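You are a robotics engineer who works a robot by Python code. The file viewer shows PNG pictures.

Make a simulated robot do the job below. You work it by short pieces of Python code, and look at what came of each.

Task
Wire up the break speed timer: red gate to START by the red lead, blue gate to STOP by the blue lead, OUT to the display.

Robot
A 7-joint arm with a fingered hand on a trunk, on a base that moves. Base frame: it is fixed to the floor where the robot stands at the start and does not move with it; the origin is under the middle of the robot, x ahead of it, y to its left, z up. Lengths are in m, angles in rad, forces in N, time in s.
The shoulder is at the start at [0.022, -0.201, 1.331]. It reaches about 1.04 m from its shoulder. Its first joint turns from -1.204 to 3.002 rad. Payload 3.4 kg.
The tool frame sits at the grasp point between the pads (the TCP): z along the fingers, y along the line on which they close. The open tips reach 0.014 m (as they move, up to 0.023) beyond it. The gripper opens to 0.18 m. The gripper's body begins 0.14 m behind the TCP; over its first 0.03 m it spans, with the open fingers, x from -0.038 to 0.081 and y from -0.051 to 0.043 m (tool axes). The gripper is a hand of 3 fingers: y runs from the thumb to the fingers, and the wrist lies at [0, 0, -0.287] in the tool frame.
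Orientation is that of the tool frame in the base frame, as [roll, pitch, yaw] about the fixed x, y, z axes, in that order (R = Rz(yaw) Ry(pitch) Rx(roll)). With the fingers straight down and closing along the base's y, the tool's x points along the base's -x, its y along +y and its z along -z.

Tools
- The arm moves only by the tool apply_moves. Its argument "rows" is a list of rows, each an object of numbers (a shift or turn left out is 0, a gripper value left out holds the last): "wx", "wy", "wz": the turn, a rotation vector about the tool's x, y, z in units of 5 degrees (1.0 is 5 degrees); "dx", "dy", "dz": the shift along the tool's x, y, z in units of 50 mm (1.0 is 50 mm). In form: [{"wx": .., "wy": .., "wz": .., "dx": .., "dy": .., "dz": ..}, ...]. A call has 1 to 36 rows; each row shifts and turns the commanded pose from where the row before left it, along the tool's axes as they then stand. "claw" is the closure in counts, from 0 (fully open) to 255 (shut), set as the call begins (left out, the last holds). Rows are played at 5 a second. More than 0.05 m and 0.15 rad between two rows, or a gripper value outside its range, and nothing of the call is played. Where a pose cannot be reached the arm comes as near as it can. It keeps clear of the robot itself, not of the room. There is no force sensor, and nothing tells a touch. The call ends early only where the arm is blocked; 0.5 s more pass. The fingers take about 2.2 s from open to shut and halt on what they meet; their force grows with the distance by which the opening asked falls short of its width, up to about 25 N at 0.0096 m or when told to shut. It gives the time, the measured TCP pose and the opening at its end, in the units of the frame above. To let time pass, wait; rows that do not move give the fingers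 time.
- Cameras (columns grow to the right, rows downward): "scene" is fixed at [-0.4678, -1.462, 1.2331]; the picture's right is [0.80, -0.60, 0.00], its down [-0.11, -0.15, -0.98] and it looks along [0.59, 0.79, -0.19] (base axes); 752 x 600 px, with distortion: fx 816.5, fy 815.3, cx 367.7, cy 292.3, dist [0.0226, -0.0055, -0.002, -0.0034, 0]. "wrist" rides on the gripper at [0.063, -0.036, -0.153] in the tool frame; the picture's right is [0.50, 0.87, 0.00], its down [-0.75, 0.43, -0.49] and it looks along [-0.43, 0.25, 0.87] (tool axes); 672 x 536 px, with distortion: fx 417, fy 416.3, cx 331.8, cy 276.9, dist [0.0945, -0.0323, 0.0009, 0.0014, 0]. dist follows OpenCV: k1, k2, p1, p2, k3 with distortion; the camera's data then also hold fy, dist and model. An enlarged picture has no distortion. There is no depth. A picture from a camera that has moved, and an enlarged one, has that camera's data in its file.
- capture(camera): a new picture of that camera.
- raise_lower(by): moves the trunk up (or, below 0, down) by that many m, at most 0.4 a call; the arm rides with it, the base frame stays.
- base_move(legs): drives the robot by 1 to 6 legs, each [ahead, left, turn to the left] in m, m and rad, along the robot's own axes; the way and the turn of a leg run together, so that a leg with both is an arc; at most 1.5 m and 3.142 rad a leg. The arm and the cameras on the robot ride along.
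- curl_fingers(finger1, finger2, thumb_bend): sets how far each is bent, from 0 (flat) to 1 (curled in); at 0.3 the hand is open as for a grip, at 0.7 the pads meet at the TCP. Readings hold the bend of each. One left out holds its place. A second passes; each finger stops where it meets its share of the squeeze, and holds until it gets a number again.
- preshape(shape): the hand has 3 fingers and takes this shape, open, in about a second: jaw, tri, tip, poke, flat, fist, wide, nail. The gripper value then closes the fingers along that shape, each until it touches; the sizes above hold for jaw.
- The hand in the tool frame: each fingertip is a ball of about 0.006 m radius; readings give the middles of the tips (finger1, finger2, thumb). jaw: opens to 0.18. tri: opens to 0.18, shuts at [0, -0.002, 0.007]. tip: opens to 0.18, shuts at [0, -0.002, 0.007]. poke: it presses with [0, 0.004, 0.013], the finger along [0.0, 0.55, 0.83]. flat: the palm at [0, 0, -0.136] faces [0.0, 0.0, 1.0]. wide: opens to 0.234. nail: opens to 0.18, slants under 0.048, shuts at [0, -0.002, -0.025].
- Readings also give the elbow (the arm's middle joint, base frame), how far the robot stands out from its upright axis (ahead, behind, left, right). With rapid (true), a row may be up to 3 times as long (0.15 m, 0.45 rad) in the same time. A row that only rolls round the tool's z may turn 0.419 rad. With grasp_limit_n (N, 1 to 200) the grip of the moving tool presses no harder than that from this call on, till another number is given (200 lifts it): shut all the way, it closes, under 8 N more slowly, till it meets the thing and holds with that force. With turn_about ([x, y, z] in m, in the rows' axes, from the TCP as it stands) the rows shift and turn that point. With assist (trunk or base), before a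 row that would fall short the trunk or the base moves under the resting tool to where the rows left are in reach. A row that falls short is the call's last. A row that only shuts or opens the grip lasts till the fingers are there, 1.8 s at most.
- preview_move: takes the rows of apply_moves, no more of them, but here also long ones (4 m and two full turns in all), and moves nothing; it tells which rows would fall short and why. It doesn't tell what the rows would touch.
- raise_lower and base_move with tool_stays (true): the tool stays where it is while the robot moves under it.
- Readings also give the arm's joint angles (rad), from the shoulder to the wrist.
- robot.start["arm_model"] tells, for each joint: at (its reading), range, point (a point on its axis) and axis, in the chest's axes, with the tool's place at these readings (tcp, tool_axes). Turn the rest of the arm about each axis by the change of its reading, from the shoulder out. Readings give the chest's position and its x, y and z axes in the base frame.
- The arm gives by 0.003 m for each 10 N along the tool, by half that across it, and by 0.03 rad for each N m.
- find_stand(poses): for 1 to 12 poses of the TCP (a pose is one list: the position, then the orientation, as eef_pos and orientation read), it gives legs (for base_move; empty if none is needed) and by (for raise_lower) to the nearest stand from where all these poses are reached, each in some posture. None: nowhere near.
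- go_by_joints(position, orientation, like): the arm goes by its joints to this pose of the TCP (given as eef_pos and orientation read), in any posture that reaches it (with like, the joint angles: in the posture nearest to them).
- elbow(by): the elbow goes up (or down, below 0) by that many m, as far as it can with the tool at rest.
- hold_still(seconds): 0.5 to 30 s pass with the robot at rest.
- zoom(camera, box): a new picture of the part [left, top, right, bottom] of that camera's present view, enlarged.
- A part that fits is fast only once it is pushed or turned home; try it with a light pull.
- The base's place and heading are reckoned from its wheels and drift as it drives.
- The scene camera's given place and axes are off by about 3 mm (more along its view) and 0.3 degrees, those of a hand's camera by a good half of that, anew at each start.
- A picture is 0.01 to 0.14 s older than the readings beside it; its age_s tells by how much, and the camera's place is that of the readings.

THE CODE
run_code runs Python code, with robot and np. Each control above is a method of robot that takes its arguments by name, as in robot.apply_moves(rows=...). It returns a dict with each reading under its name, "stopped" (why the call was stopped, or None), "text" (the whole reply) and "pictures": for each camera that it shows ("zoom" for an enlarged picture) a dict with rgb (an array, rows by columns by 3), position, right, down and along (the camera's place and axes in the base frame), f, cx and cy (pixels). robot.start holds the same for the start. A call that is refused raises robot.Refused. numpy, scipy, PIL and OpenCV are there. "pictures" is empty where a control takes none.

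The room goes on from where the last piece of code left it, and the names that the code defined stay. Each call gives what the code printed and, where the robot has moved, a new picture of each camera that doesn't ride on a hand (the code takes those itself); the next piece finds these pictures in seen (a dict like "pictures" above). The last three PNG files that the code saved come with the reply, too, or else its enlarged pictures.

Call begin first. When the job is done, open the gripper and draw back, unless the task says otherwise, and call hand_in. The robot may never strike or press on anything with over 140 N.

Request:
begin()

```text
The code runs in /workdir/runs/start0.
time_s: 0.0
eef_pos: [0.3533, -0.5446, 1.1226]
orientation: [-3.141, -0.002, -3.141]
width: 0.1801
shape: jaw
bend: [0.3, 0.3, 0.3]
fingertips: [[0.0822, 0.0479, 0.0067], [-0.0829, 0.0484, 0.0071], [0.0001, -0.0965, 0.0068]]
joint angles: [1.112, 1.756, -0.927, 2.122, 1.733, -1.686, -1.169]
elbow: [-0.01, -0.5831, 1.3691]
trunk travel left (down, up): [-0.437, 0.105]
robot x, y, heading: [-0.0015, -0.0005, -0.002]
stands out: [0.446, 0.257, 0.235, 0.665]
chest position: [0.0038, -0.0084, 1.3304]
chest axes: [[1.0, 0.0, -0.0075], [0.0, 1.0, 0.0063], [0.0075, -0.0063, 1.0]]
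at 0 s; pictures: scene
```

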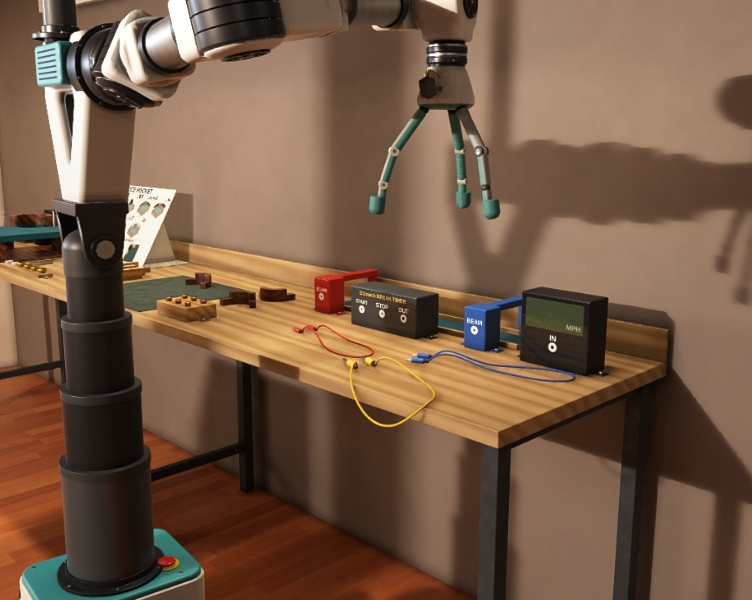

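```python
import json
from PIL import Image
print(robot.start.keys())
print(robot.start["arm_model"])
def save(p,name):
    Image.fromarray(p['rgb']).save(name)
r=robot.zoom(camera='scene',box=[280,250,480,410]); print(r['text']); z1=r['pictures']['zoom']; save(z1,'z1.png')
r=robot.zoom(camera='scene',box=[400,260,620,440]); z2=r['pictures']['zoom']; save(z2,'z2.png')
r=robot.capture(camera='wrist'); w=r['pictures']['wrist']; save(w,'w.png')
print({k:v for k,v in w.items() if k!='rgb'})
print({k:v for k,v in z1.items() if k!='rgb'})
```

```text
dict_keys(['stopped', 'text', 'time_s', 'eef_pos', 'orientation', 'width', 'shape', 'bend', 'fingertips', 'joint angles', 'elbow', 'trunk travel left (down, up)', 'robot x, y, heading', 'stands out', 'chest position', 'chest axes', 'pictures', 'arm_model'])
{'at': [1.11177, 1.75528, -0.92729, 2.12197, 1.73259, -1.68669, -1.16937], 'range': [[-1.15192, 2.96706], [-0.40143, 2.56563], [-2.56563, 2.56563], [0.03491, 2.51327], [-2.86234, 2.86234], [-2.00713, 2.00713], [-3.00197, 3.00197]], 'point': [[0.0186, -0.1176, 0.0013], [0.0186, -0.1925, 0.0018], [-0.0005, -0.306, 0.0119], [-0.0136, -0.5753, 0.0416], [0.102, -0.5602, 0.0605], [0.3485, -0.527, 0.0898], [0.3489, -0.5277, 0.0348]], 'axis': [[0.0, -1.0, 0.0063], [-0.442, -0.0057, -0.897], [-0.1646, -0.9825, 0.0873], [-0.1753, 0.1163, 0.9776], [0.9131, 0.3905, 0.1173], [0.3915, -0.9201, 0.0149], [0.0074, -0.013, -0.9999]], 'slides': [False, False, False, False, False, False, False], 'tcp': [0.3506, -0.5307, -0.1974], 'tool_axes': [[-1.0, -0.0009, -0.0074], [-0.0008, 0.9999, -0.013], [0.0074, -0.013, -0.9999]]}
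3.74 times; it has an f, cx and cy of its own
{'position': array([ 0.2936, -0.5803,  1.2772]), 'right': array([-5.016e-01,  8.652e-01,  5.000e-04]), 'down': array([0.7535, 0.4366, 0.4915]), 'along': array([ 0.425 ,  0.2469, -0.8709]), 'f': 417.0, 'cx': 331.8, 'cy': 276.9, 'fy': 416.3, 'dist': array([ 0.0945, -0.0323,  0.0009,  0.0014,  0.    ]), 'model': 'radial', 'age_s': 0.022}
{'position': array([-0.4678, -1.462 ,  1.2331]), 'right': array([ 0.8007, -0.5991,  0.    ]), 'down': array([-0.1142, -0.1526, -0.9817]), 'along': array([ 0.5881,  0.786 , -0.1906]), 'f': 3050.0, 'cx': 329.5, 'cy': 158.0, 'age_s': 0.106}
at 0 s; pictures: z1.png, z2.png, w.png
```

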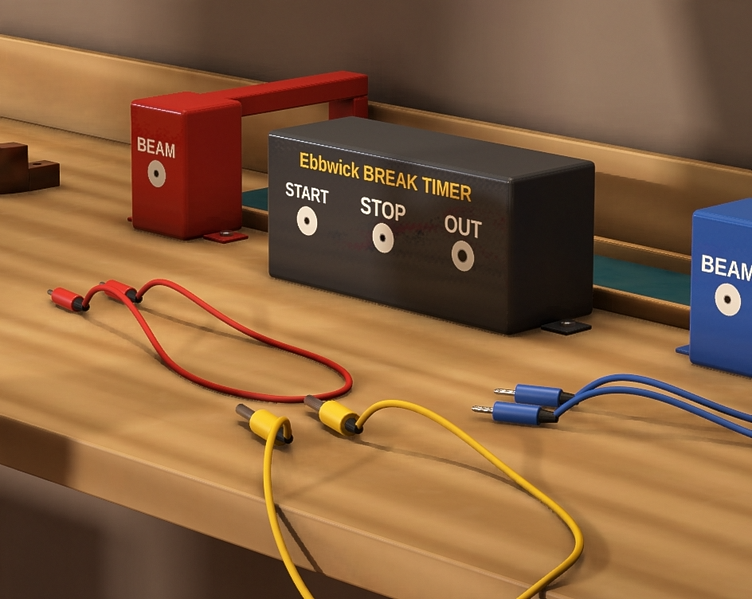

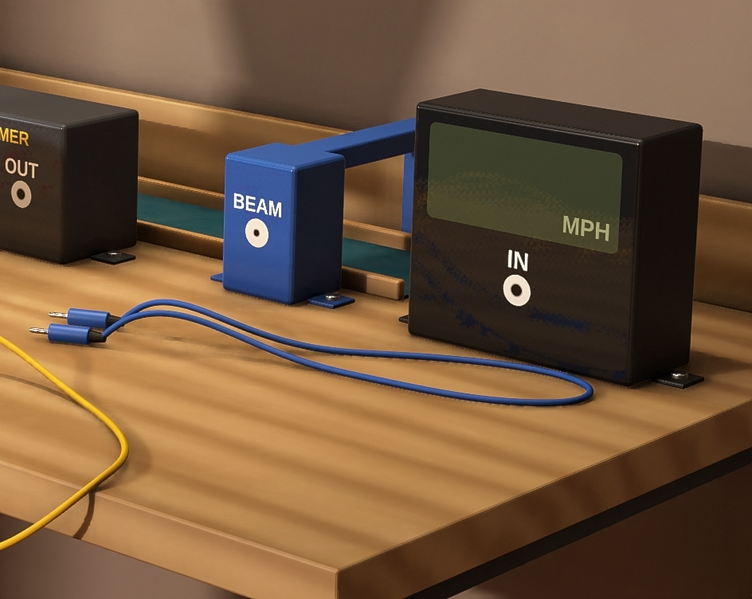

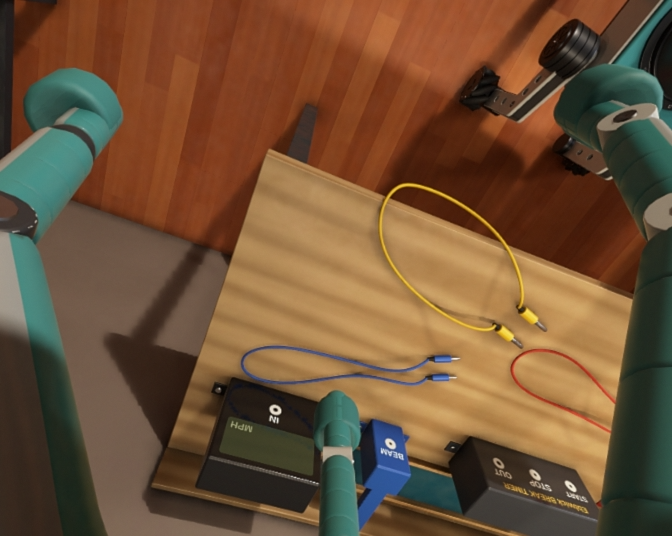

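```python
import cv2
from scipy.spatial.transform import Rotation as Rot
np.set_printoptions(precision=4,suppress=True)
def ray(p,uv):
    u,v=uv
    K=np.array([[p['f'],0,p['cx']],[0,p.get('fy',p['f']),p['cy']],[0,0,1.]])
    d=p.get('dist',None)
    if d is not None:
        x,y=cv2.undistortPoints(np.array([[[u,v]]],float),K,np.array(d,float))[0,0]
    else:
        x=(u-p['cx'])/p['f']; y=(v-p['cy'])/p.get('fy',p['f'])
    r=x*np.array(p['right'])+y*np.array(p['down'])+np.array(p['along'])
    return np.array(p['position'],float), r/np.linalg.norm(r)
def tri(*obs):
    A=np.zeros((3,3));b=np.zeros(3);rs=[]
    for p,uv in obs:
        o,d=ray(p,uv);M=np.eye(3)-np.outer(d,d);A+=M;b+=M@o;rs.append((o,M))
    X=np.linalg.solve(A,b)
    return X,[round(float(np.linalg.norm(M@(X-o))),4) for o,M in rs]
def onz(p,uv,z):
    o,d=ray(p,uv);return o+d*(z-o[2])/d[2]
def proj(p,X):
    X=np.array(X,float)-p['position']
    c=np.array([X@p['right'],X@p['down'],X@p['along']])
    x,y=c[0]/c[2],c[1]/c[2]
    d=p.get('dist',None)
    if d is not None:
        r2=x*x+y*y;k=1+d[0]*r2+d[1]*r2*r2+d[4]*r2**3
        x,y=x*k+2*d[2]*x*y+d[3]*(r2+2*x*x), y*k+d[2]*(r2+2*y*y)+2*d[3]*x*y
    return np.array([p['f']*x+p['cx'],p.get('fy',p['f'])*y+p['cy']])
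def zoom(cam,box,name=None):
    z=robot.zoom(camera=cam,box=[float(b) for b in box])['pictures']['zoom']
    if name: save(z,name)
    return z
def cap(cam='wrist',name=None):
    z=robot.capture(camera=cam)['pictures'][cam]
    if name: save(z,name)
    return z
S0=robot.start['pictures']['scene']
for n,a,b in [('IN',(z2,(516,290)),(w,(275.5,409.5))),('blue',(z2,(256.5,233)),(w,(390.5,444))),('OUT',(z1,(462.5,256)),(w,(499,463))),('STOP',(z1,(383,237.5)),(w,(535,475))),('START',(z1,(307,221)),(w,(571,486))),('corner',(z2,(337,571)),(w,(269,150))),('bluetip1',(z1,(472,408)),(w,(459,358))),('bluetip2',(z1,(494,391)),(w,(457,377))),('ytip',(z1,(238,407)),(w,(546,329))),('ytip2',(z1,(307,399)),(w,(522,346)))]:
    print(n,*tri(a,b))
za=zoom('scene',[335,335,445,385],'a.png')
zb=zoom('wrist',[410,280,570,410],'b.png')
zc=zoom('scene',[280,275,370,345],'c.png')
```

```text
IN [ 0.7779 -0.4073  0.8087] [0.0064, 0.0064]
blue [ 0.7477 -0.2137  0.8126] [0.0064, 0.0064]
OUT [ 0.6858 -0.0463  0.8185] [0.0061, 0.0061]
STOP [0.6753 0.0185 0.8205] [0.0054, 0.0054]
START [0.6634 0.0825 0.822 ] [0.0054, 0.0054]
corner [ 0.4359 -0.5919  0.7641] [0.0067, 0.0067]
bluetip1 [ 0.567  -0.2025  0.7767] [0.0048, 0.0048]
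bluetip2 [ 0.5995 -0.1816  0.7765] [0.0053, 0.0053]
ytip [ 0.4584 -0.1345  0.781 ] [0.0036, 0.0036]
ytip2 [ 0.4995 -0.1415  0.7802] [0.0042, 0.0042]
at 0 s; pictures: a.png, b.png, c.png
```

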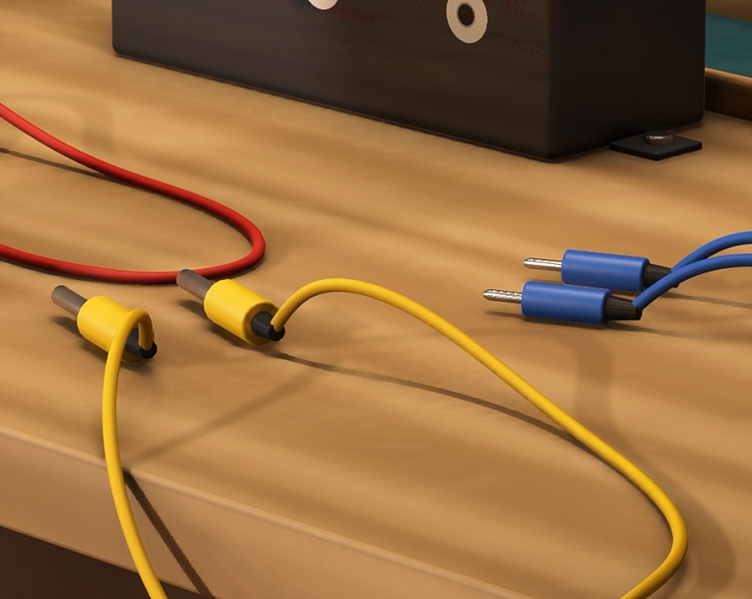

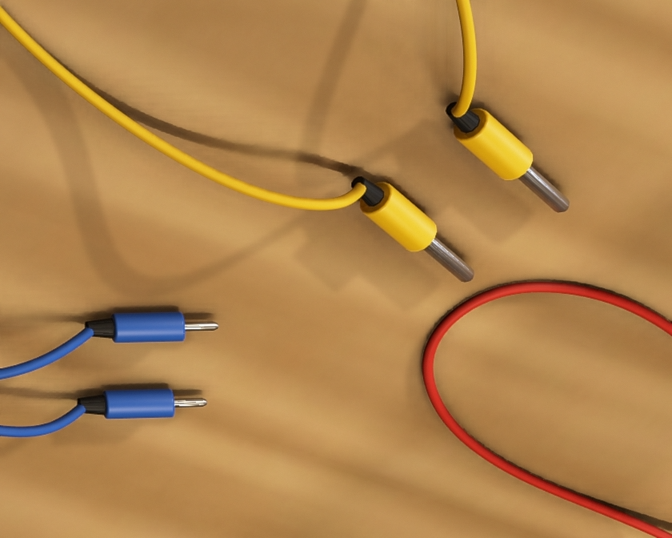

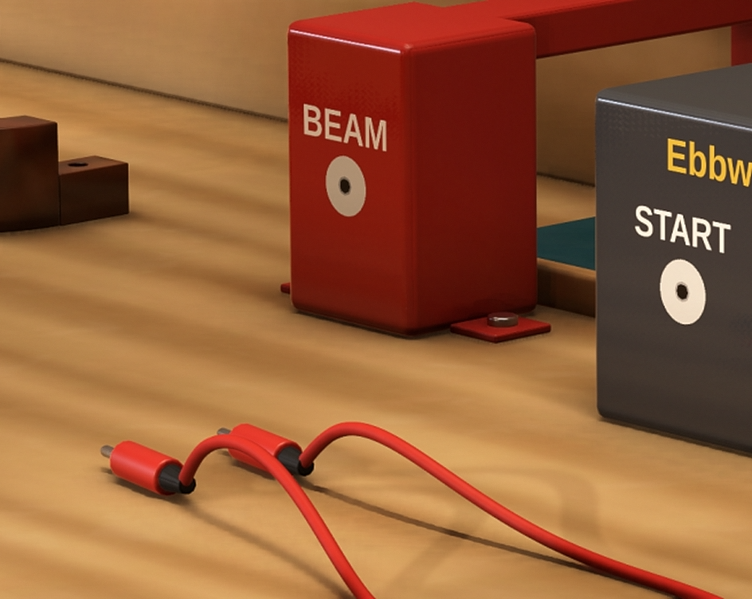

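```python
import time
ims=[]
def hz(): 
    return zoom('scene',[340,60,540,240])['rgb']
ims.append(hz())
for c in [100,170,200,220,235,255]:
    r=robot.apply_moves(rows=[{}],claw=c)
    print(c,r['width'],r['bend'],r['fingertips'],r['time_s'])
    if c in (200,235,255): ims.append(hz())
Image.fromarray(np.vstack([np.hstack(ims[:2]),np.hstack(ims[2:])])).save('a.png')
w1=cap('wrist','b.png')
print(r['text'])
```

```text
100 0.1118 [0.45, 0.45, 0.45] [[0.0534, 0.0311, 0.0073], [-0.0532, 0.0308, 0.0086], [0.0003, -0.0615, 0.0079]] 2.4
170 0.058 [0.57, 0.57, 0.57] [[0.0306, 0.0179, 0.0087], [-0.0308, 0.0177, 0.0072], [-0.001, -0.0357, 0.0085]] 4.0
200 0.037 [0.63, 0.63, 0.62] [[0.0202, 0.0105, 0.0069], [-0.0193, 0.011, 0.0074], [0.0001, -0.023, 0.0071]] 4.8
220 0.0259 [0.65, 0.65, 0.64] [[0.0159, 0.0089, 0.0076], [-0.0162, 0.0085, 0.0075], [0.0005, -0.0189, 0.0064]] 5.9
235 0.0147 [0.68, 0.68, 0.66] [[0.0119, 0.0061, 0.0066], [-0.0105, 0.006, 0.0071], [0.0003, -0.0123, 0.0072]] 6.7
255 0.0 [0.71, 0.71, 0.72] [[0.0035, 0.0028, 0.0071], [-0.0041, 0.0027, 0.0071], [0.001, -0.0031, 0.0053]] 8.0
time_s: 8.0
eef_pos: [0.3518, -0.544, 1.1246]
orientation: [-3.141, -0.002, -3.141]
width: 0.0
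shape: jaw
bend: [0.71, 0.71, 0.72]
fingertips: [[0.0035, 0.0028, 0.0071], [-0.0041, 0.0027, 0.0071], [0.001, -0.0031, 0.0053]]
joint angles: [1.114, 1.756, -0.925, 2.126, 1.737, -1.689, -1.166]
elbow: [-0.0093, -0.5857, 1.3683]
joints allow a turn about the tool's z of: [4.189, -1.745]
trunk travel left (down, up): [-0.437, 0.105]
robot x, y, heading: [-0.0015, -0.0005, -0.002]
stands out: [0.408, 0.257, 0.235, 0.665]
chest position: [0.0038, -0.0084, 1.3304]
chest axes: [[1.0, 0.0, -0.0075], [0.0, 1.0, 0.0063], [0.0075, -0.0063, 1.0]]
at 8 s; pictures: scene, a.png, b.png
```

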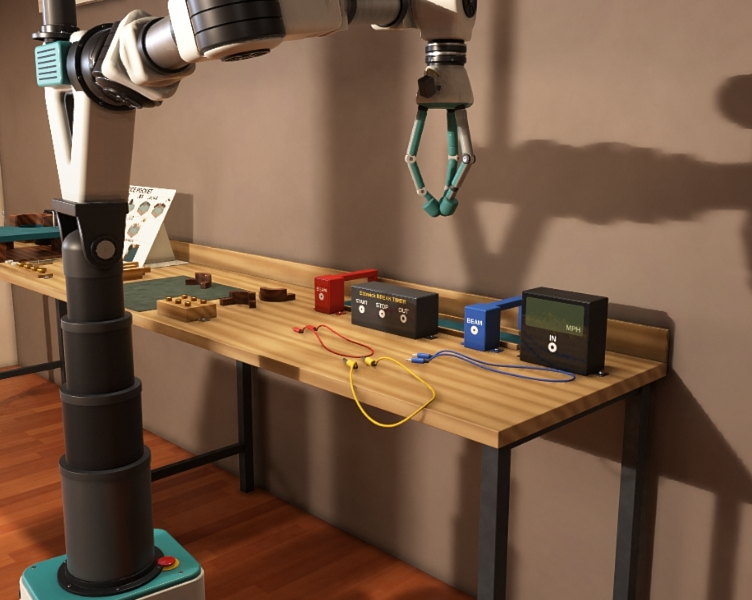

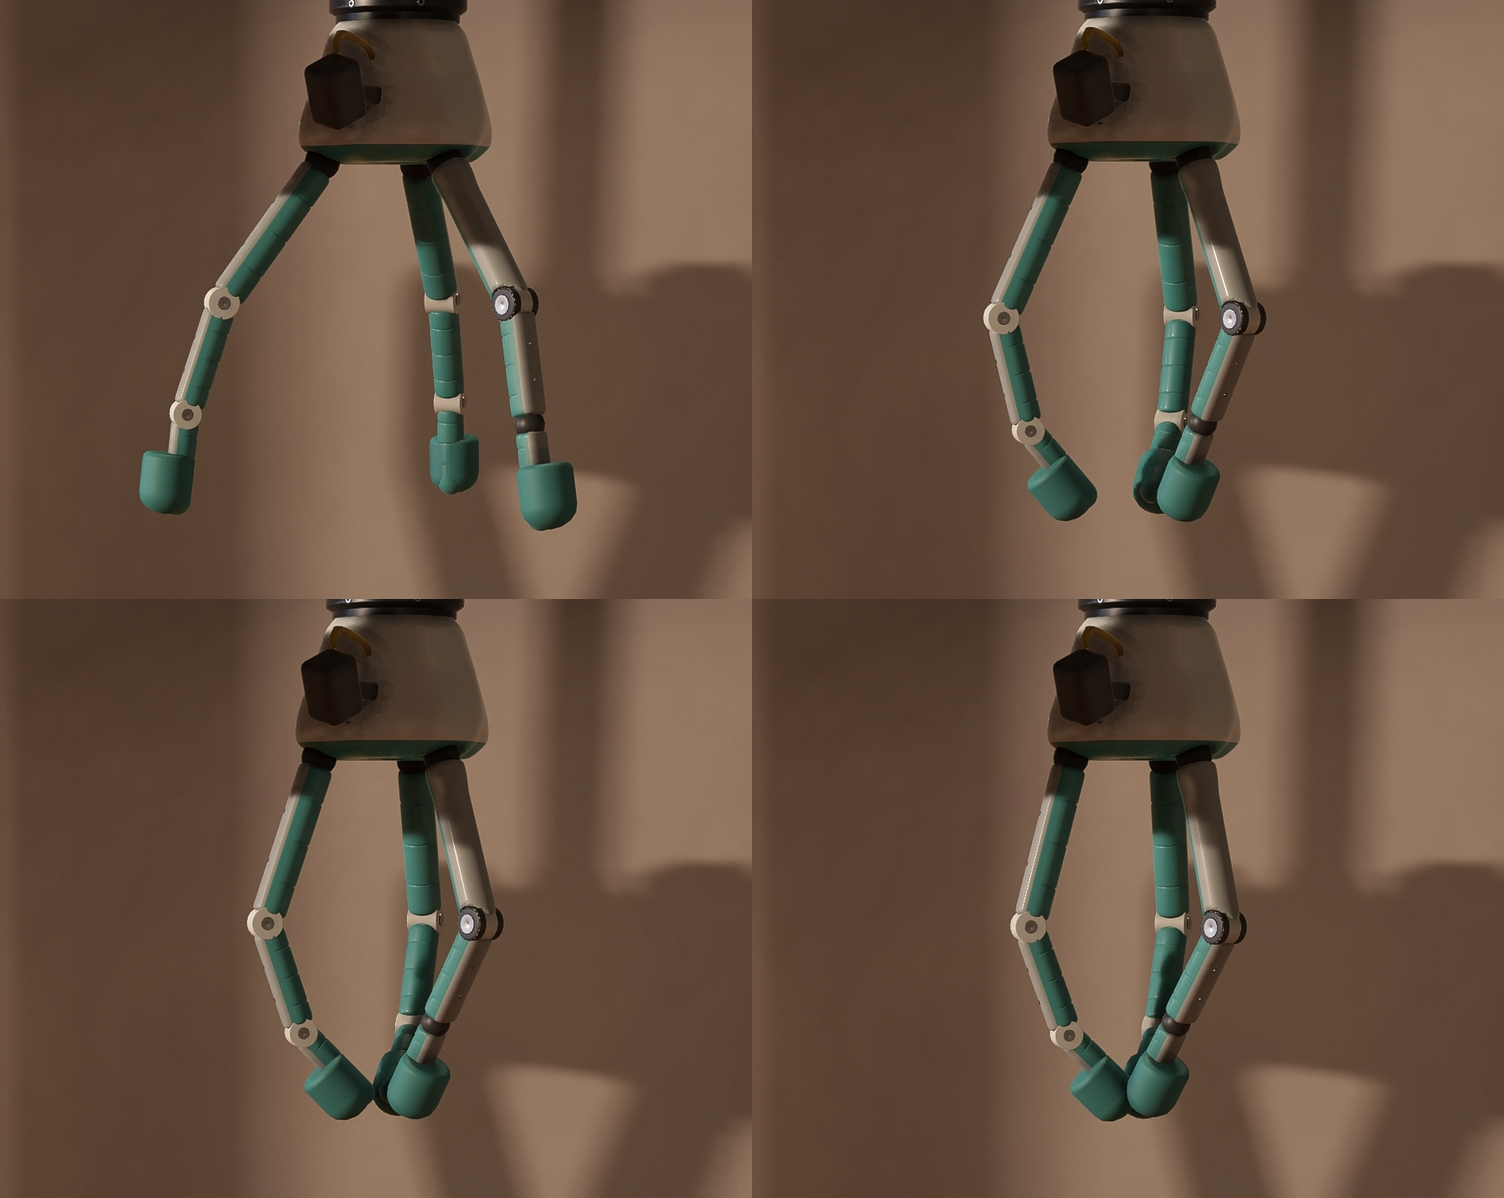

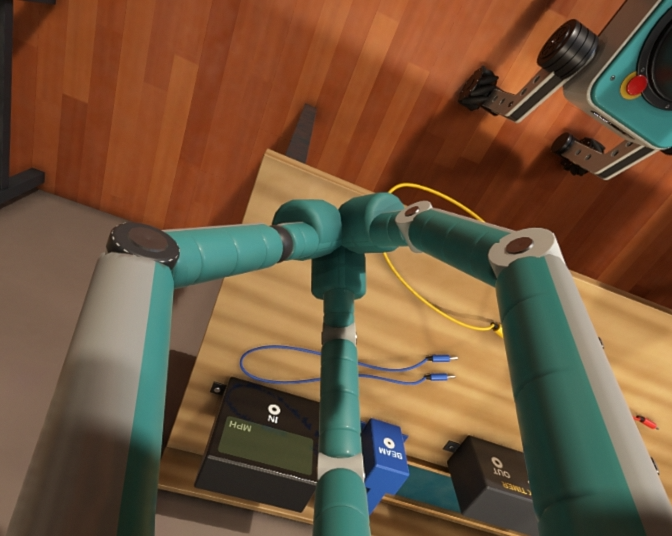

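```python
ims=[];ims2=[]
def hz2():
    return zoom('scene',[380,135,505,235])['rgb']
for sh in ['tip','nail']:
    r=robot.preshape(shape=sh)
    print(sh,r['width'],r['bend'],r['fingertips'],r['time_s'])
    for c in [170,200,225,255]:
        r=robot.apply_moves(rows=[{}],claw=c)
        print(c,r['width'],r['bend'],r['fingertips'],r['time_s'])
        if c in (200,225,255): 
            ims.append(hz2()); ims2.append(zoom('wrist',[240,160,440,320])['rgb'])
Image.fromarray(np.vstack([np.hstack(ims[:3]),np.hstack(ims[3:])])).save('a.png')
Image.fromarray(np.vstack([np.hstack(ims2[:3]),np.hstack(ims2[3:])])).save('b.png')
```

```text
tip 0.1794 [0.32, 0.32, 0.3] [[0.0797, 0.0452, 0.0087], [-0.0801, 0.0459, 0.0085], [-0.0005, -0.0893, 0.0104]] 8.9
170 0.0591 [0.57, 0.57, 0.57] [[0.0308, 0.0193, 0.007], [-0.0312, 0.0177, 0.0073], [0.0, -0.0363, 0.007]] 11.3
200 0.0371 [0.62, 0.62, 0.62] [[0.0214, 0.0112, 0.0075], [-0.0214, 0.0122, 0.0064], [-0.0004, -0.0251, 0.0068]] 12.4
225 0.017 [0.69, 0.69, 0.67] [[0.0081, 0.0045, 0.0053], [-0.0076, 0.0052, 0.005], [0.0, -0.011, 0.0055]] 13.5
255 0.0 [0.7, 0.7, 0.71] [[0.0043, 0.0044, 0.0072], [-0.0046, 0.0043, 0.0068], [-0.0007, -0.0013, 0.0064]] 14.9
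nail 0.1781 [0.33, 0.33, 0.31] [[0.078, 0.0452, 0.0106], [-0.0774, 0.0456, 0.0107], [0.0005, -0.092, 0.0082]] 15.8
170 0.061 [0.63, 0.63, 0.48] [[0.0246, 0.014, -0.0083], [-0.0246, 0.0139, -0.0077], [0.0, -0.0305, -0.009]] 18.3
200 0.0381 [0.66, 0.66, 0.48] [[0.0219, 0.0136, -0.0244], [-0.0222, 0.0132, -0.0247], [0.0006, -0.0247, -0.0251]] 19.8
225 0.0202 [0.71, 0.71, 0.48] [[0.014, 0.0082, -0.0251], [-0.014, 0.0082, -0.0253], [0.0003, -0.0169, -0.025]] 21.1
255 0.0 [0.75, 0.75, 0.51] [[0.004, 0.0026, -0.0259], [-0.0033, 0.0029, -0.0261], [0.0001, -0.0027, -0.0258]] 22.6
at 23 s; pictures: scene
```

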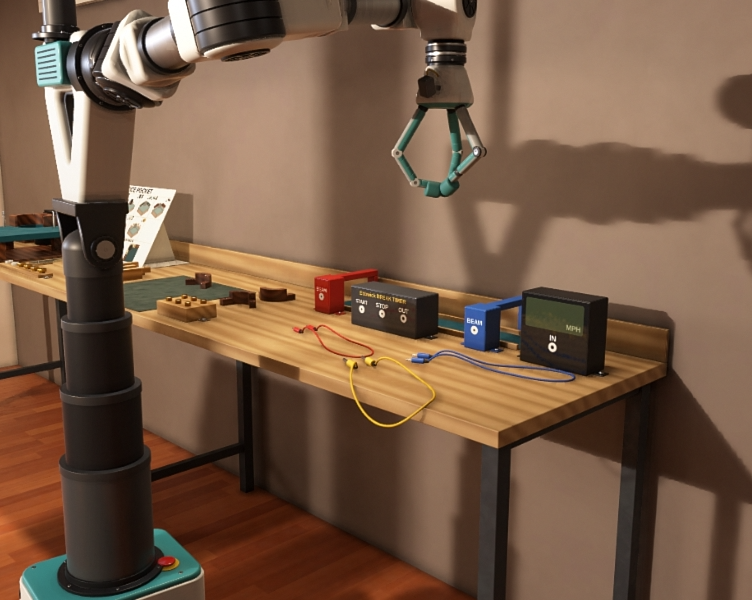

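View /workdir/runs/start0/a.png

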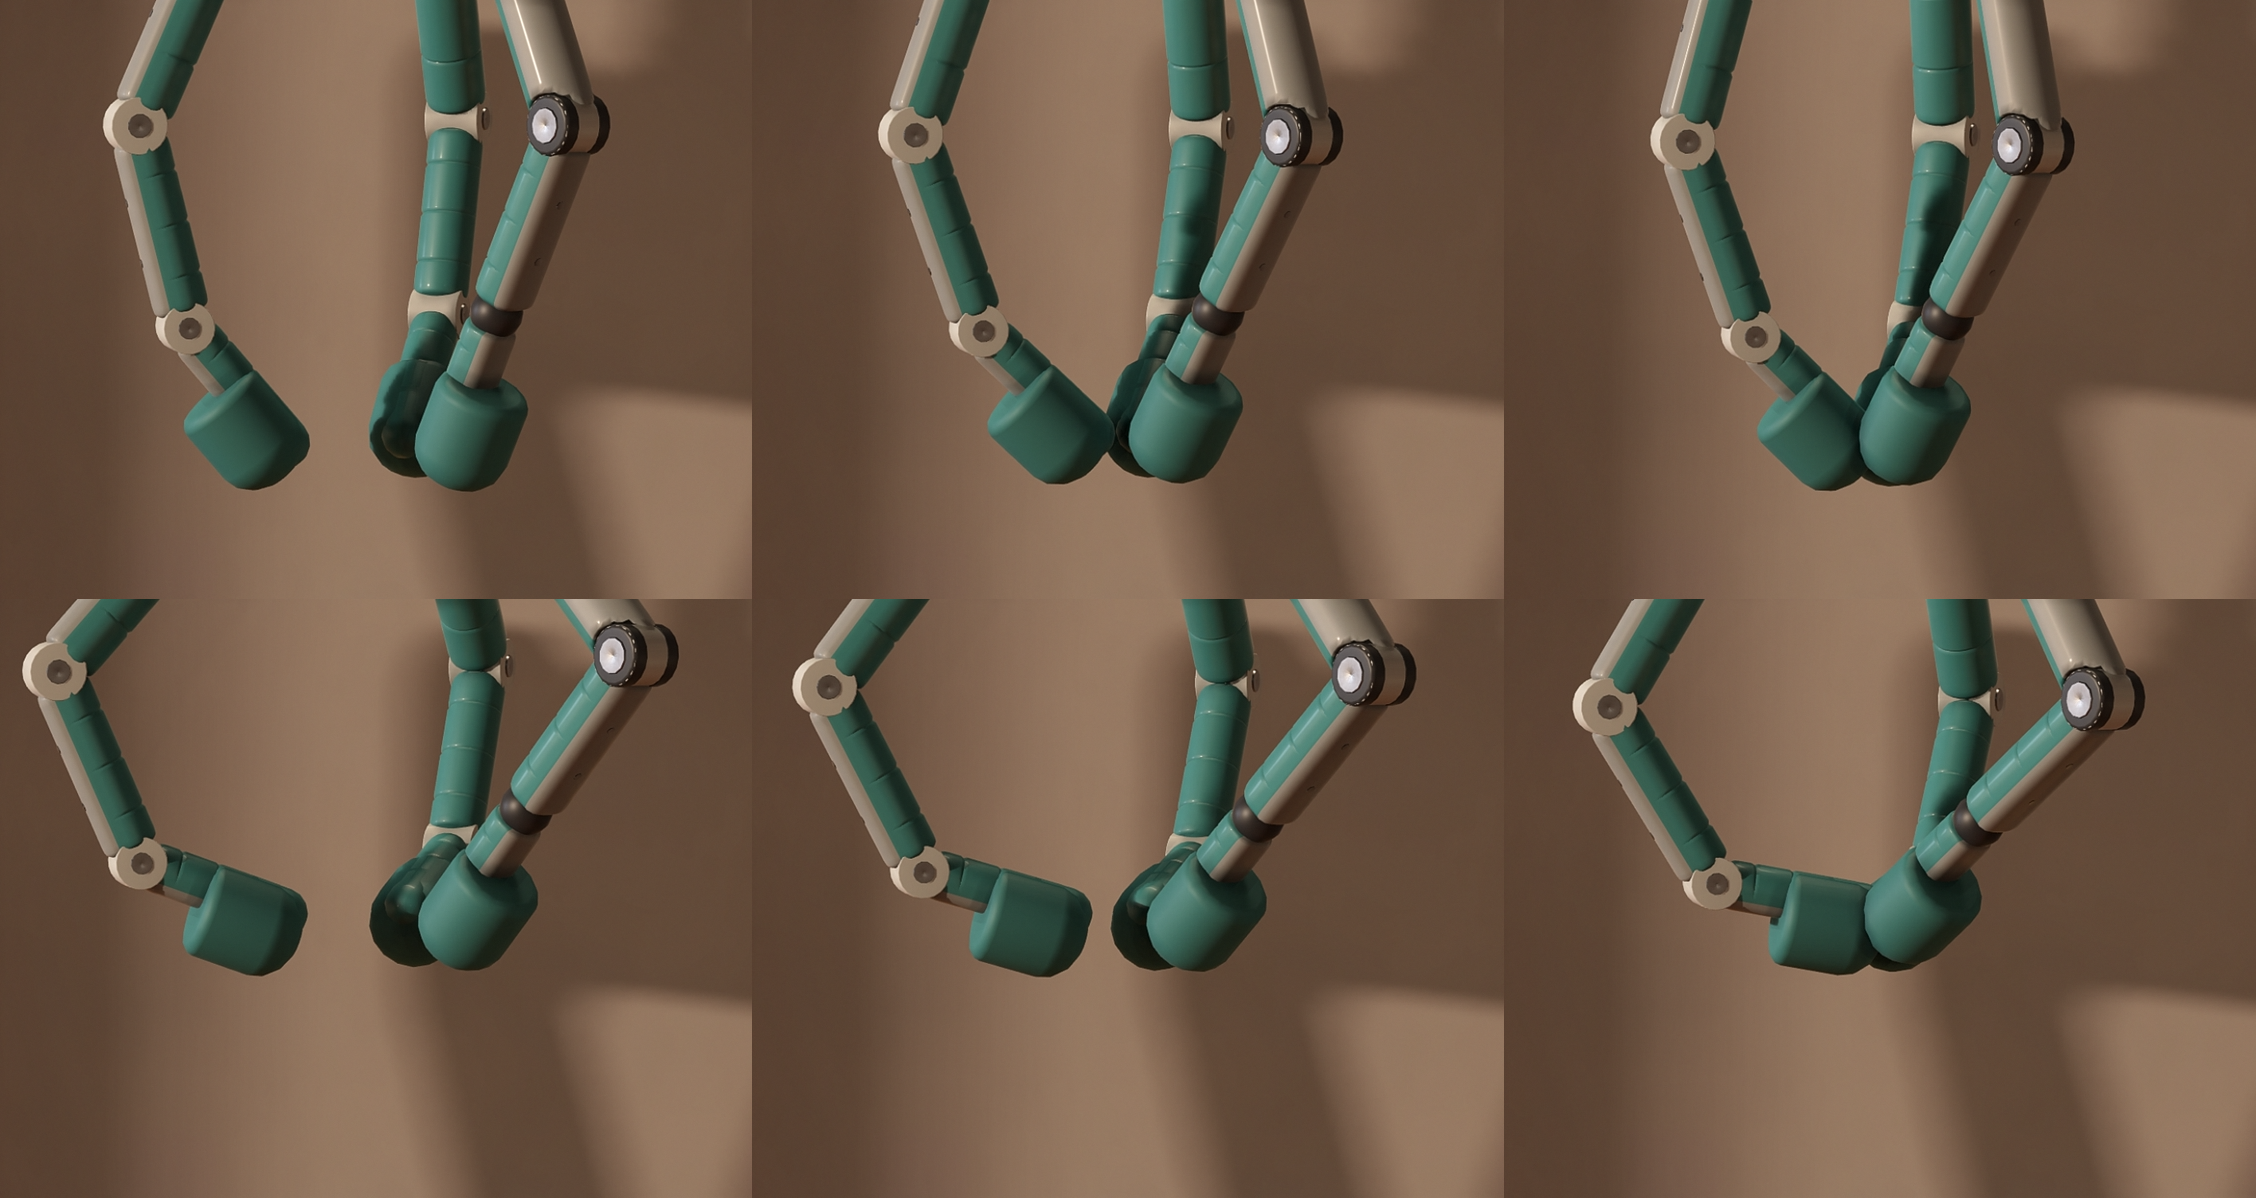

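View /workdir/runs/start0/b.png

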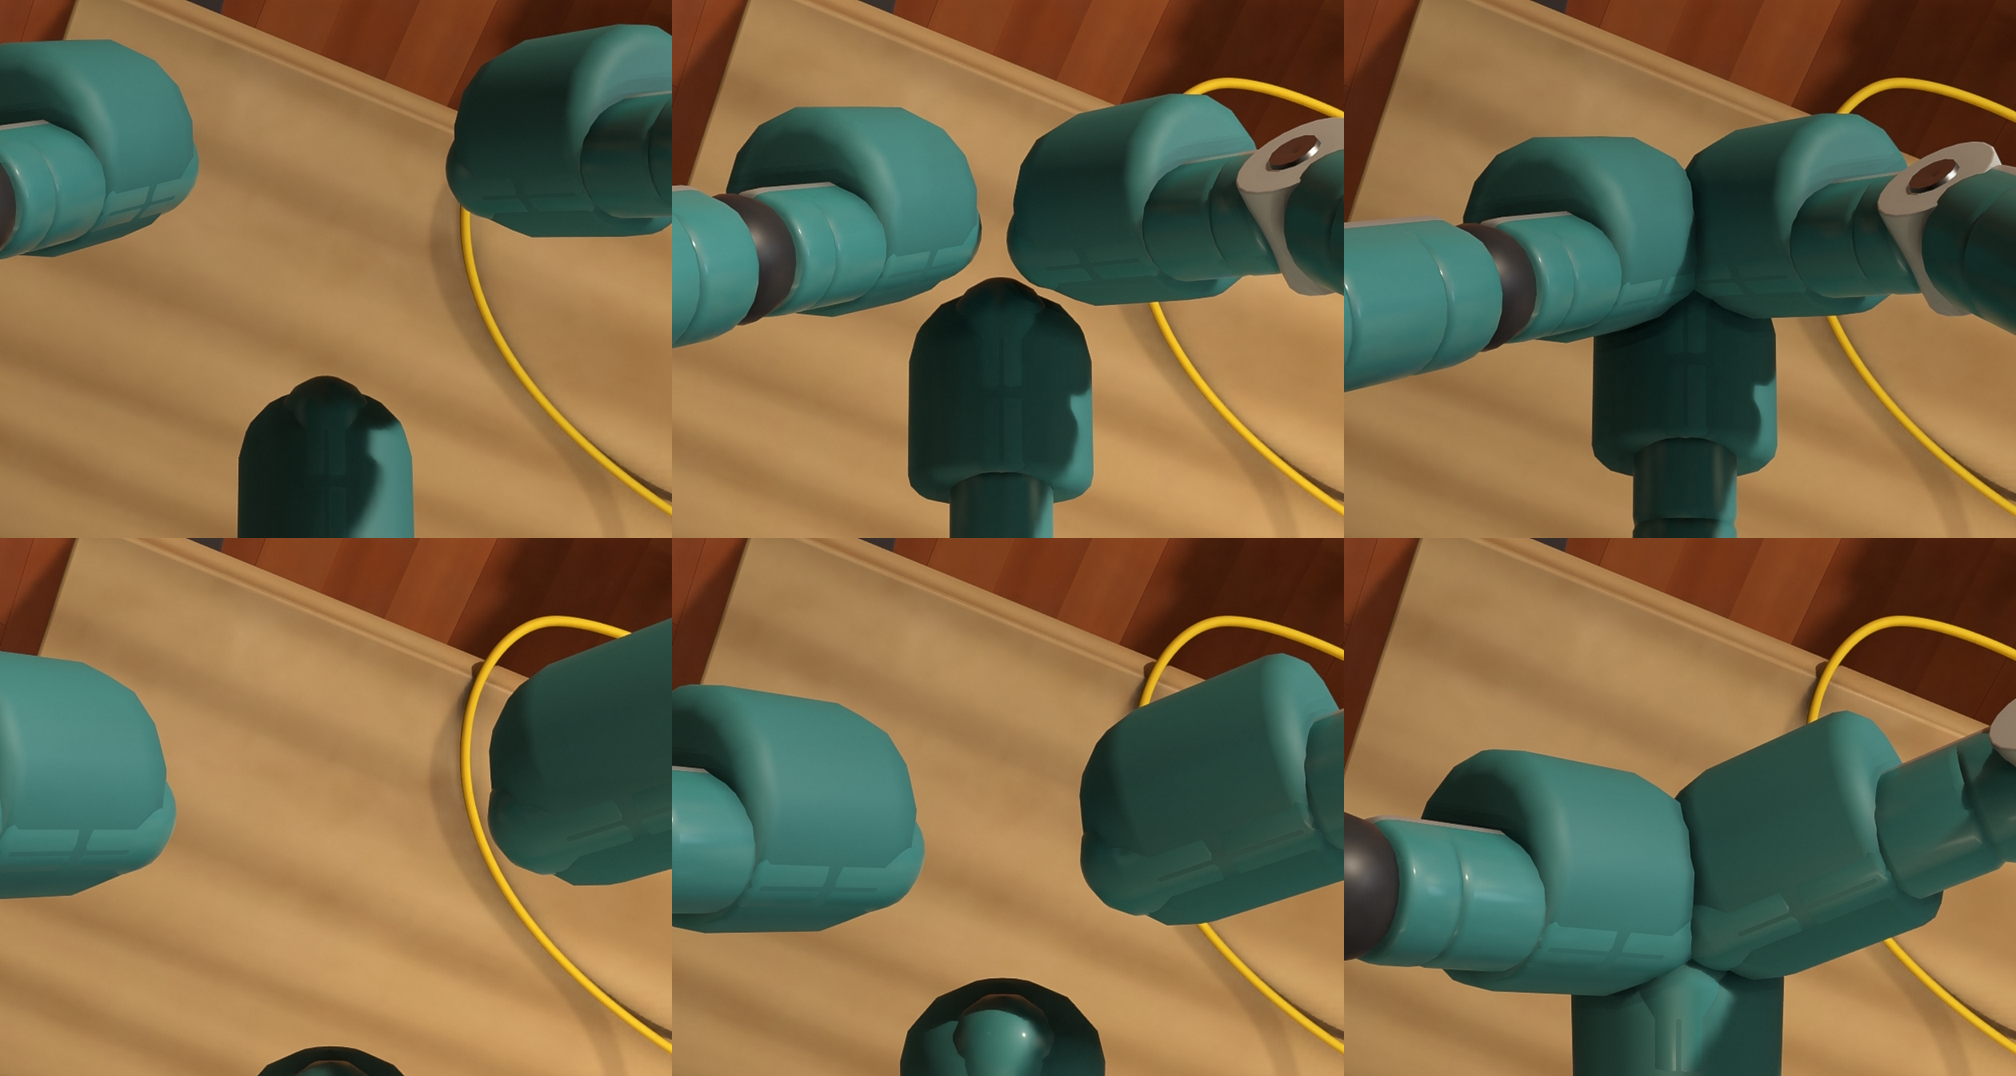

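```python
r=robot.preshape(shape='jaw')
ims=[]
for f1,f2,t in [(0.6,0.0,0.6),(0.63,0.15,0.63),(0.66,0.8,0.66),(0.64,0.9,0.64),(0.64,1.0,0.64),(0.7,1.0,0.7)]:
    r=robot.curl_fingers(finger1=f1,finger2=f2,thumb_bend=t)
    print((f1,f2,t),r['width'],r['bend'],r['fingertips'],r['time_s'],r['eef_pos'])
    ims.append(cv2.resize(zoom('scene',[340,70,560,240])['rgb'],(600,480)))
Image.fromarray(np.vstack([np.hstack(ims[:3]),np.hstack(ims[3:])])).save('a1.png')
w1=cap('wrist','b1.png')
```

```text
(0.6, 0.0, 0.6) 0.0395 [0.58, 0.0, 0.6] [[0.0278, 0.0154, 0.0085], [-0.1195, 0.0694, -0.0157], [0.0, -0.0295, 0.0081]] 25.0 [0.3518, -0.544, 1.1246]
(0.63, 0.15, 0.63) 0.0233 [0.63, 0.15, 0.63] [[0.0194, 0.0108, 0.0065], [-0.1022, 0.0592, -0.0016], [0.0003, -0.0216, 0.007]] 25.9 [0.3518, -0.5439, 1.1246]
(0.66, 0.8, 0.66) 0.0119 [0.66, 0.59, 0.66] [[0.0141, 0.0073, 0.0073], [-0.0243, 0.0138, 0.0143], [0.0003, -0.0152, 0.0068]] 27.4 [0.3518, -0.544, 1.1246]
(0.64, 0.9, 0.64) 0.0197 [0.64, 0.83, 0.64] [[0.0175, 0.0099, 0.007], [0.0261, -0.0145, -0.0181], [0.0007, -0.0201, 0.007]] 28.9 [0.3518, -0.544, 1.1246]
(0.64, 1.0, 0.64) 0.0197 [0.64, 0.96, 0.64] [[0.0175, 0.0099, 0.007], [0.0391, -0.0219, -0.0583], [0.0007, -0.0201, 0.007]] 30.4 [0.3518, -0.544, 1.1246]
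(0.7, 1.0, 0.7) 0.0 [0.7, 1.0, 0.7] [[0.0063, 0.0043, 0.006], [0.0381, -0.0213, -0.0707], [-0.0006, -0.0073, 0.0076]] 31.3 [0.3518, -0.5439, 1.1246]
at 31 s; pictures: scene, a1.png, b1.png
```

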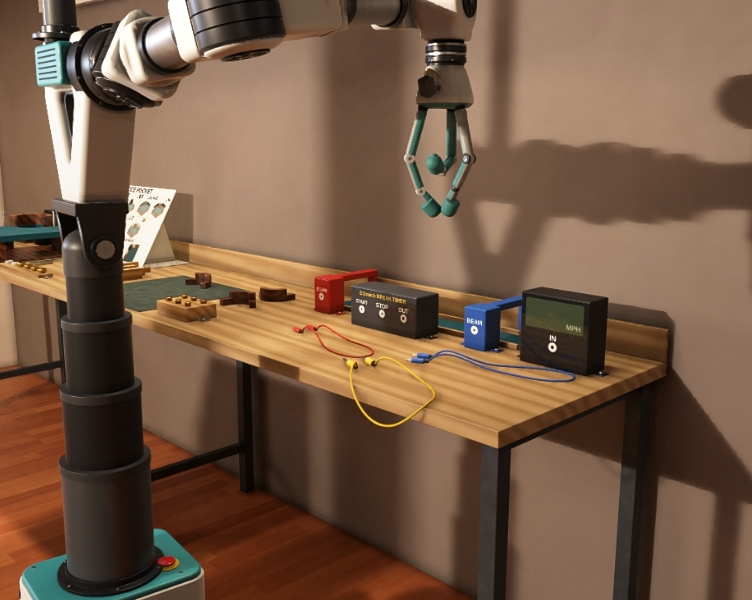

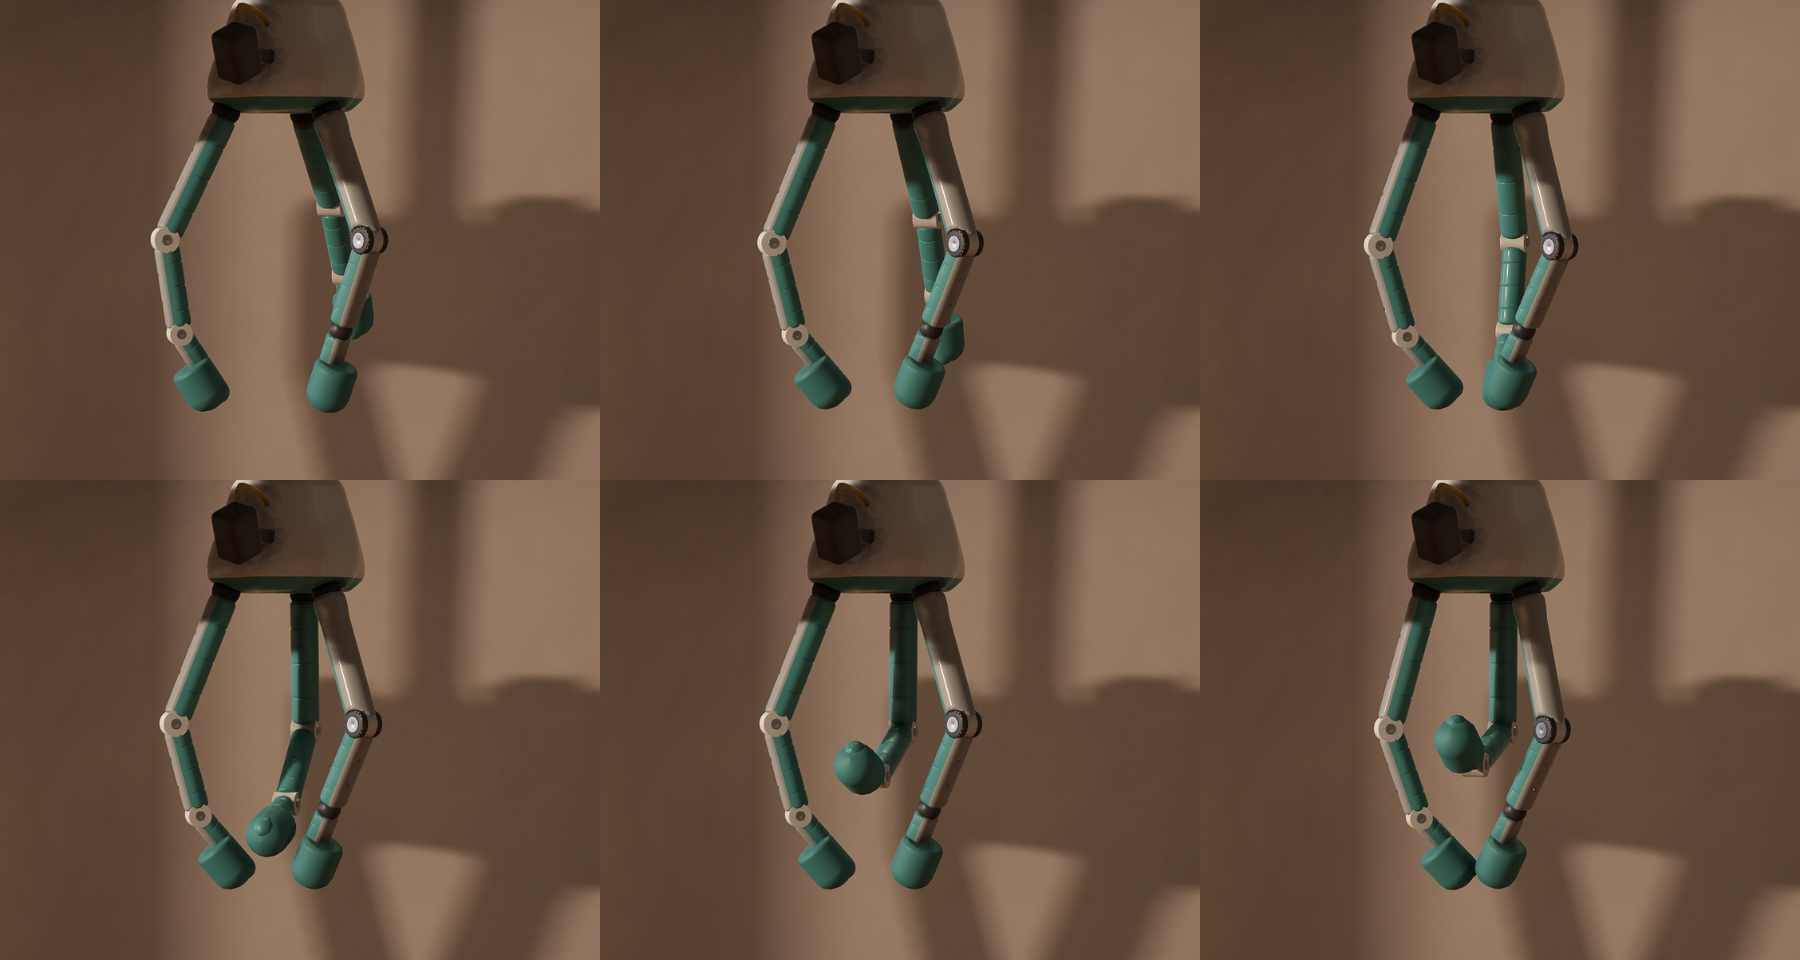

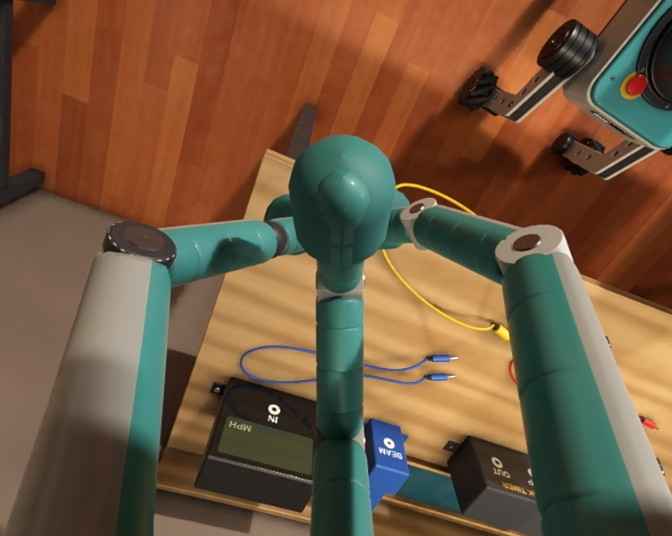

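```python
last=robot.preshape(shape='jaw')
def pose(r=None):
    r=r or last
    return np.array(r['eef_pos'],float),Rot.from_euler('xyz',r['orientation']).as_matrix()
def mkrows(p0,R0,way,step=0.03,astep=0.1):
    rows=[];pc,Rc=p0.copy(),R0.copy()
    for p1,R1 in way:
        p1=np.array(p1,float)
        rv=Rot.from_matrix(Rc.T@R1).as_rotvec();dp=p1-pc
        n=max(1,int(np.ceil(max(np.linalg.norm(dp)/step,np.linalg.norm(rv)/astep)-1e-6)))
        for i in range(n):
            d=Rc.T@(dp/n)/0.05;wv=rv/n/np.radians(5)
            rows.append(dict(dx=float(d[0]),dy=float(d[1]),dz=float(d[2]),wx=float(wv[0]),wy=float(wv[1]),wz=float(wv[2])))
            Rc=Rc@Rot.from_rotvec(rv/n).as_matrix();pc=pc+dp/n
    return rows
def go(p1=None,R1=None,step=0.03,astep=0.1,quiet=False,**kw):
    global last
    p0,R0=pose()
    if R1 is None:R1=R0
    if p1 is None:p1=p0
    rows=mkrows(p0,R0,[(p1,R1)],step,astep)
    for i in range(0,len(rows),36):
        last=robot.apply_moves(rows=rows[i:i+36],**kw)
        if last['stopped']: print('STOPPED',last['stopped']);break
    p,R=pose()
    if not quiet: print('at',p,'err mm',np.round((p-p1)*1000,1),'ang',np.round(np.degrees(Rot.from_matrix(R@R1.T).as_rotvec()),2),'t',last['time_s'])
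    return last
def prev(way):
    p0,R0=pose()
    rows=mkrows(p0,R0,way,0.3,0.6)
    print(robot.preview_move(rows=rows)['text'])
RD=np.diag([-1.,1,-1])
def Rz(d): return Rot.from_euler('z',d,degrees=True).as_matrix()
prev([([0.50,-0.35,1.02],RD),([0.48,-0.15,1.02],RD),([0.45,0.05,1.02],RD),([0.42,0.2,1.02],RD)])
go([0.50,-0.38,1.03],RD)
V=[cap('wrist','v0.png')]
print(last['text'])
```

```text
every row is in reach
fingertips at the last pose, as now bent (base frame): [[0.384, 0.221, 1.011], [0.458, 0.221, 1.011], [0.421, 0.156, 1.011]]
at [ 0.4988 -0.3798  1.0305] err mm [-1.2  0.2  0.5] ang [-0.03  0.17 -0.09] t 34.6
time_s: 34.6
eef_pos: [0.4988, -0.3798, 1.0305]
orientation: [-3.141, -0.003, 3.14]
width: 0.1797
shape: jaw
bend: [0.3, 0.3, 0.29]
fingertips: [[0.0833, 0.0477, 0.0064], [-0.0842, 0.0492, 0.0075], [0.0003, -0.096, 0.0076]]
joint angles: [1.058, 1.185, -0.976, 2.026, 1.443, -1.752, -0.799]
elbow: [0.18, -0.5484, 1.2626]
joints allow a turn about the tool's z of: [3.84, -2.094]
trunk travel left (down, up): [-0.437, 0.105]
robot x, y, heading: [-0.0014, -0.0005, -0.002]
stands out: [0.593, 0.255, 0.235, 0.635]
chest position: [0.0045, -0.007, 1.3304]
chest axes: [[1.0, -0.0001, -0.0088], [0.0001, 1.0, 0.0052], [0.0088, -0.0052, 0.9999]]
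at 35 s; pictures: scene, v0.png
```

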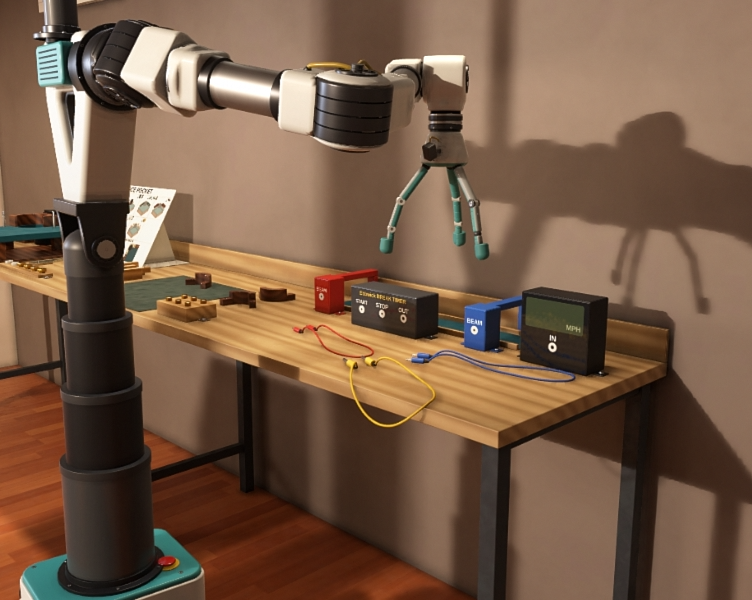

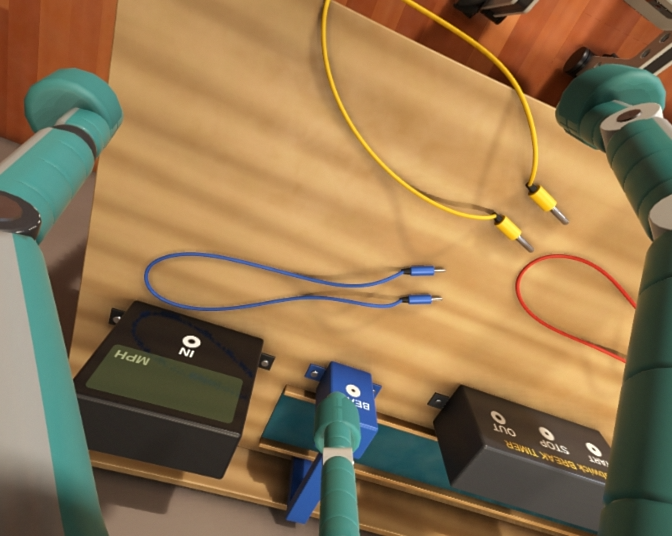

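```python
go([0.45,-0.2,1.0],RD); V.append(cap('wrist','v1.png'))
go([0.45,-0.02,0.98],RD); V.append(cap('wrist','v2.png'))
go([0.42,0.14,0.98],RD); V.append(cap('wrist','v3.png'))
print(last['text'])
```

```text
at [ 0.4521 -0.2006  1.0005] err mm [ 2.1 -0.6  0.5] ang [-0.15  0.11 -0.09] t 36.6
at [ 0.4497 -0.0196  0.9795] err mm [-0.3  0.4 -0.5] ang [-0.09 -0.23  0.21] t 38.6
at [0.4192 0.1413 0.9798] err mm [-0.8  1.3 -0.2] ang [ 0.15 -0.4   0.09] t 40.9
time_s: 40.9
eef_pos: [0.4192, 0.1413, 0.9798]
orientation: [3.139, 0.007, -3.14]
width: 0.1797
shape: jaw
bend: [0.3, 0.3, 0.29]
fingertips: [[0.0833, 0.0477, 0.0064], [-0.0842, 0.0492, 0.0075], [0.0003, -0.096, 0.0076]]
joint angles: [1.255, 0.134, -1.454, 1.953, 1.288, -1.752, 0.202]
elbow: [0.3897, -0.2198, 1.2118]
joints allow a turn about the tool's z of: [2.793, -3.142]
trunk travel left (down, up): [-0.437, 0.105]
robot x, y, heading: [-0.0015, -0.0005, -0.002]
stands out: [0.512, 0.255, 0.235, 0.291]
chest position: [0.0063, -0.002, 1.3309]
chest axes: [[1.0, 0.0001, -0.0094], [0.0, 1.0, 0.0018], [0.0094, -0.0018, 1.0]]
at 41 s; pictures: scene, v1.png, v2.png, v3.png
```

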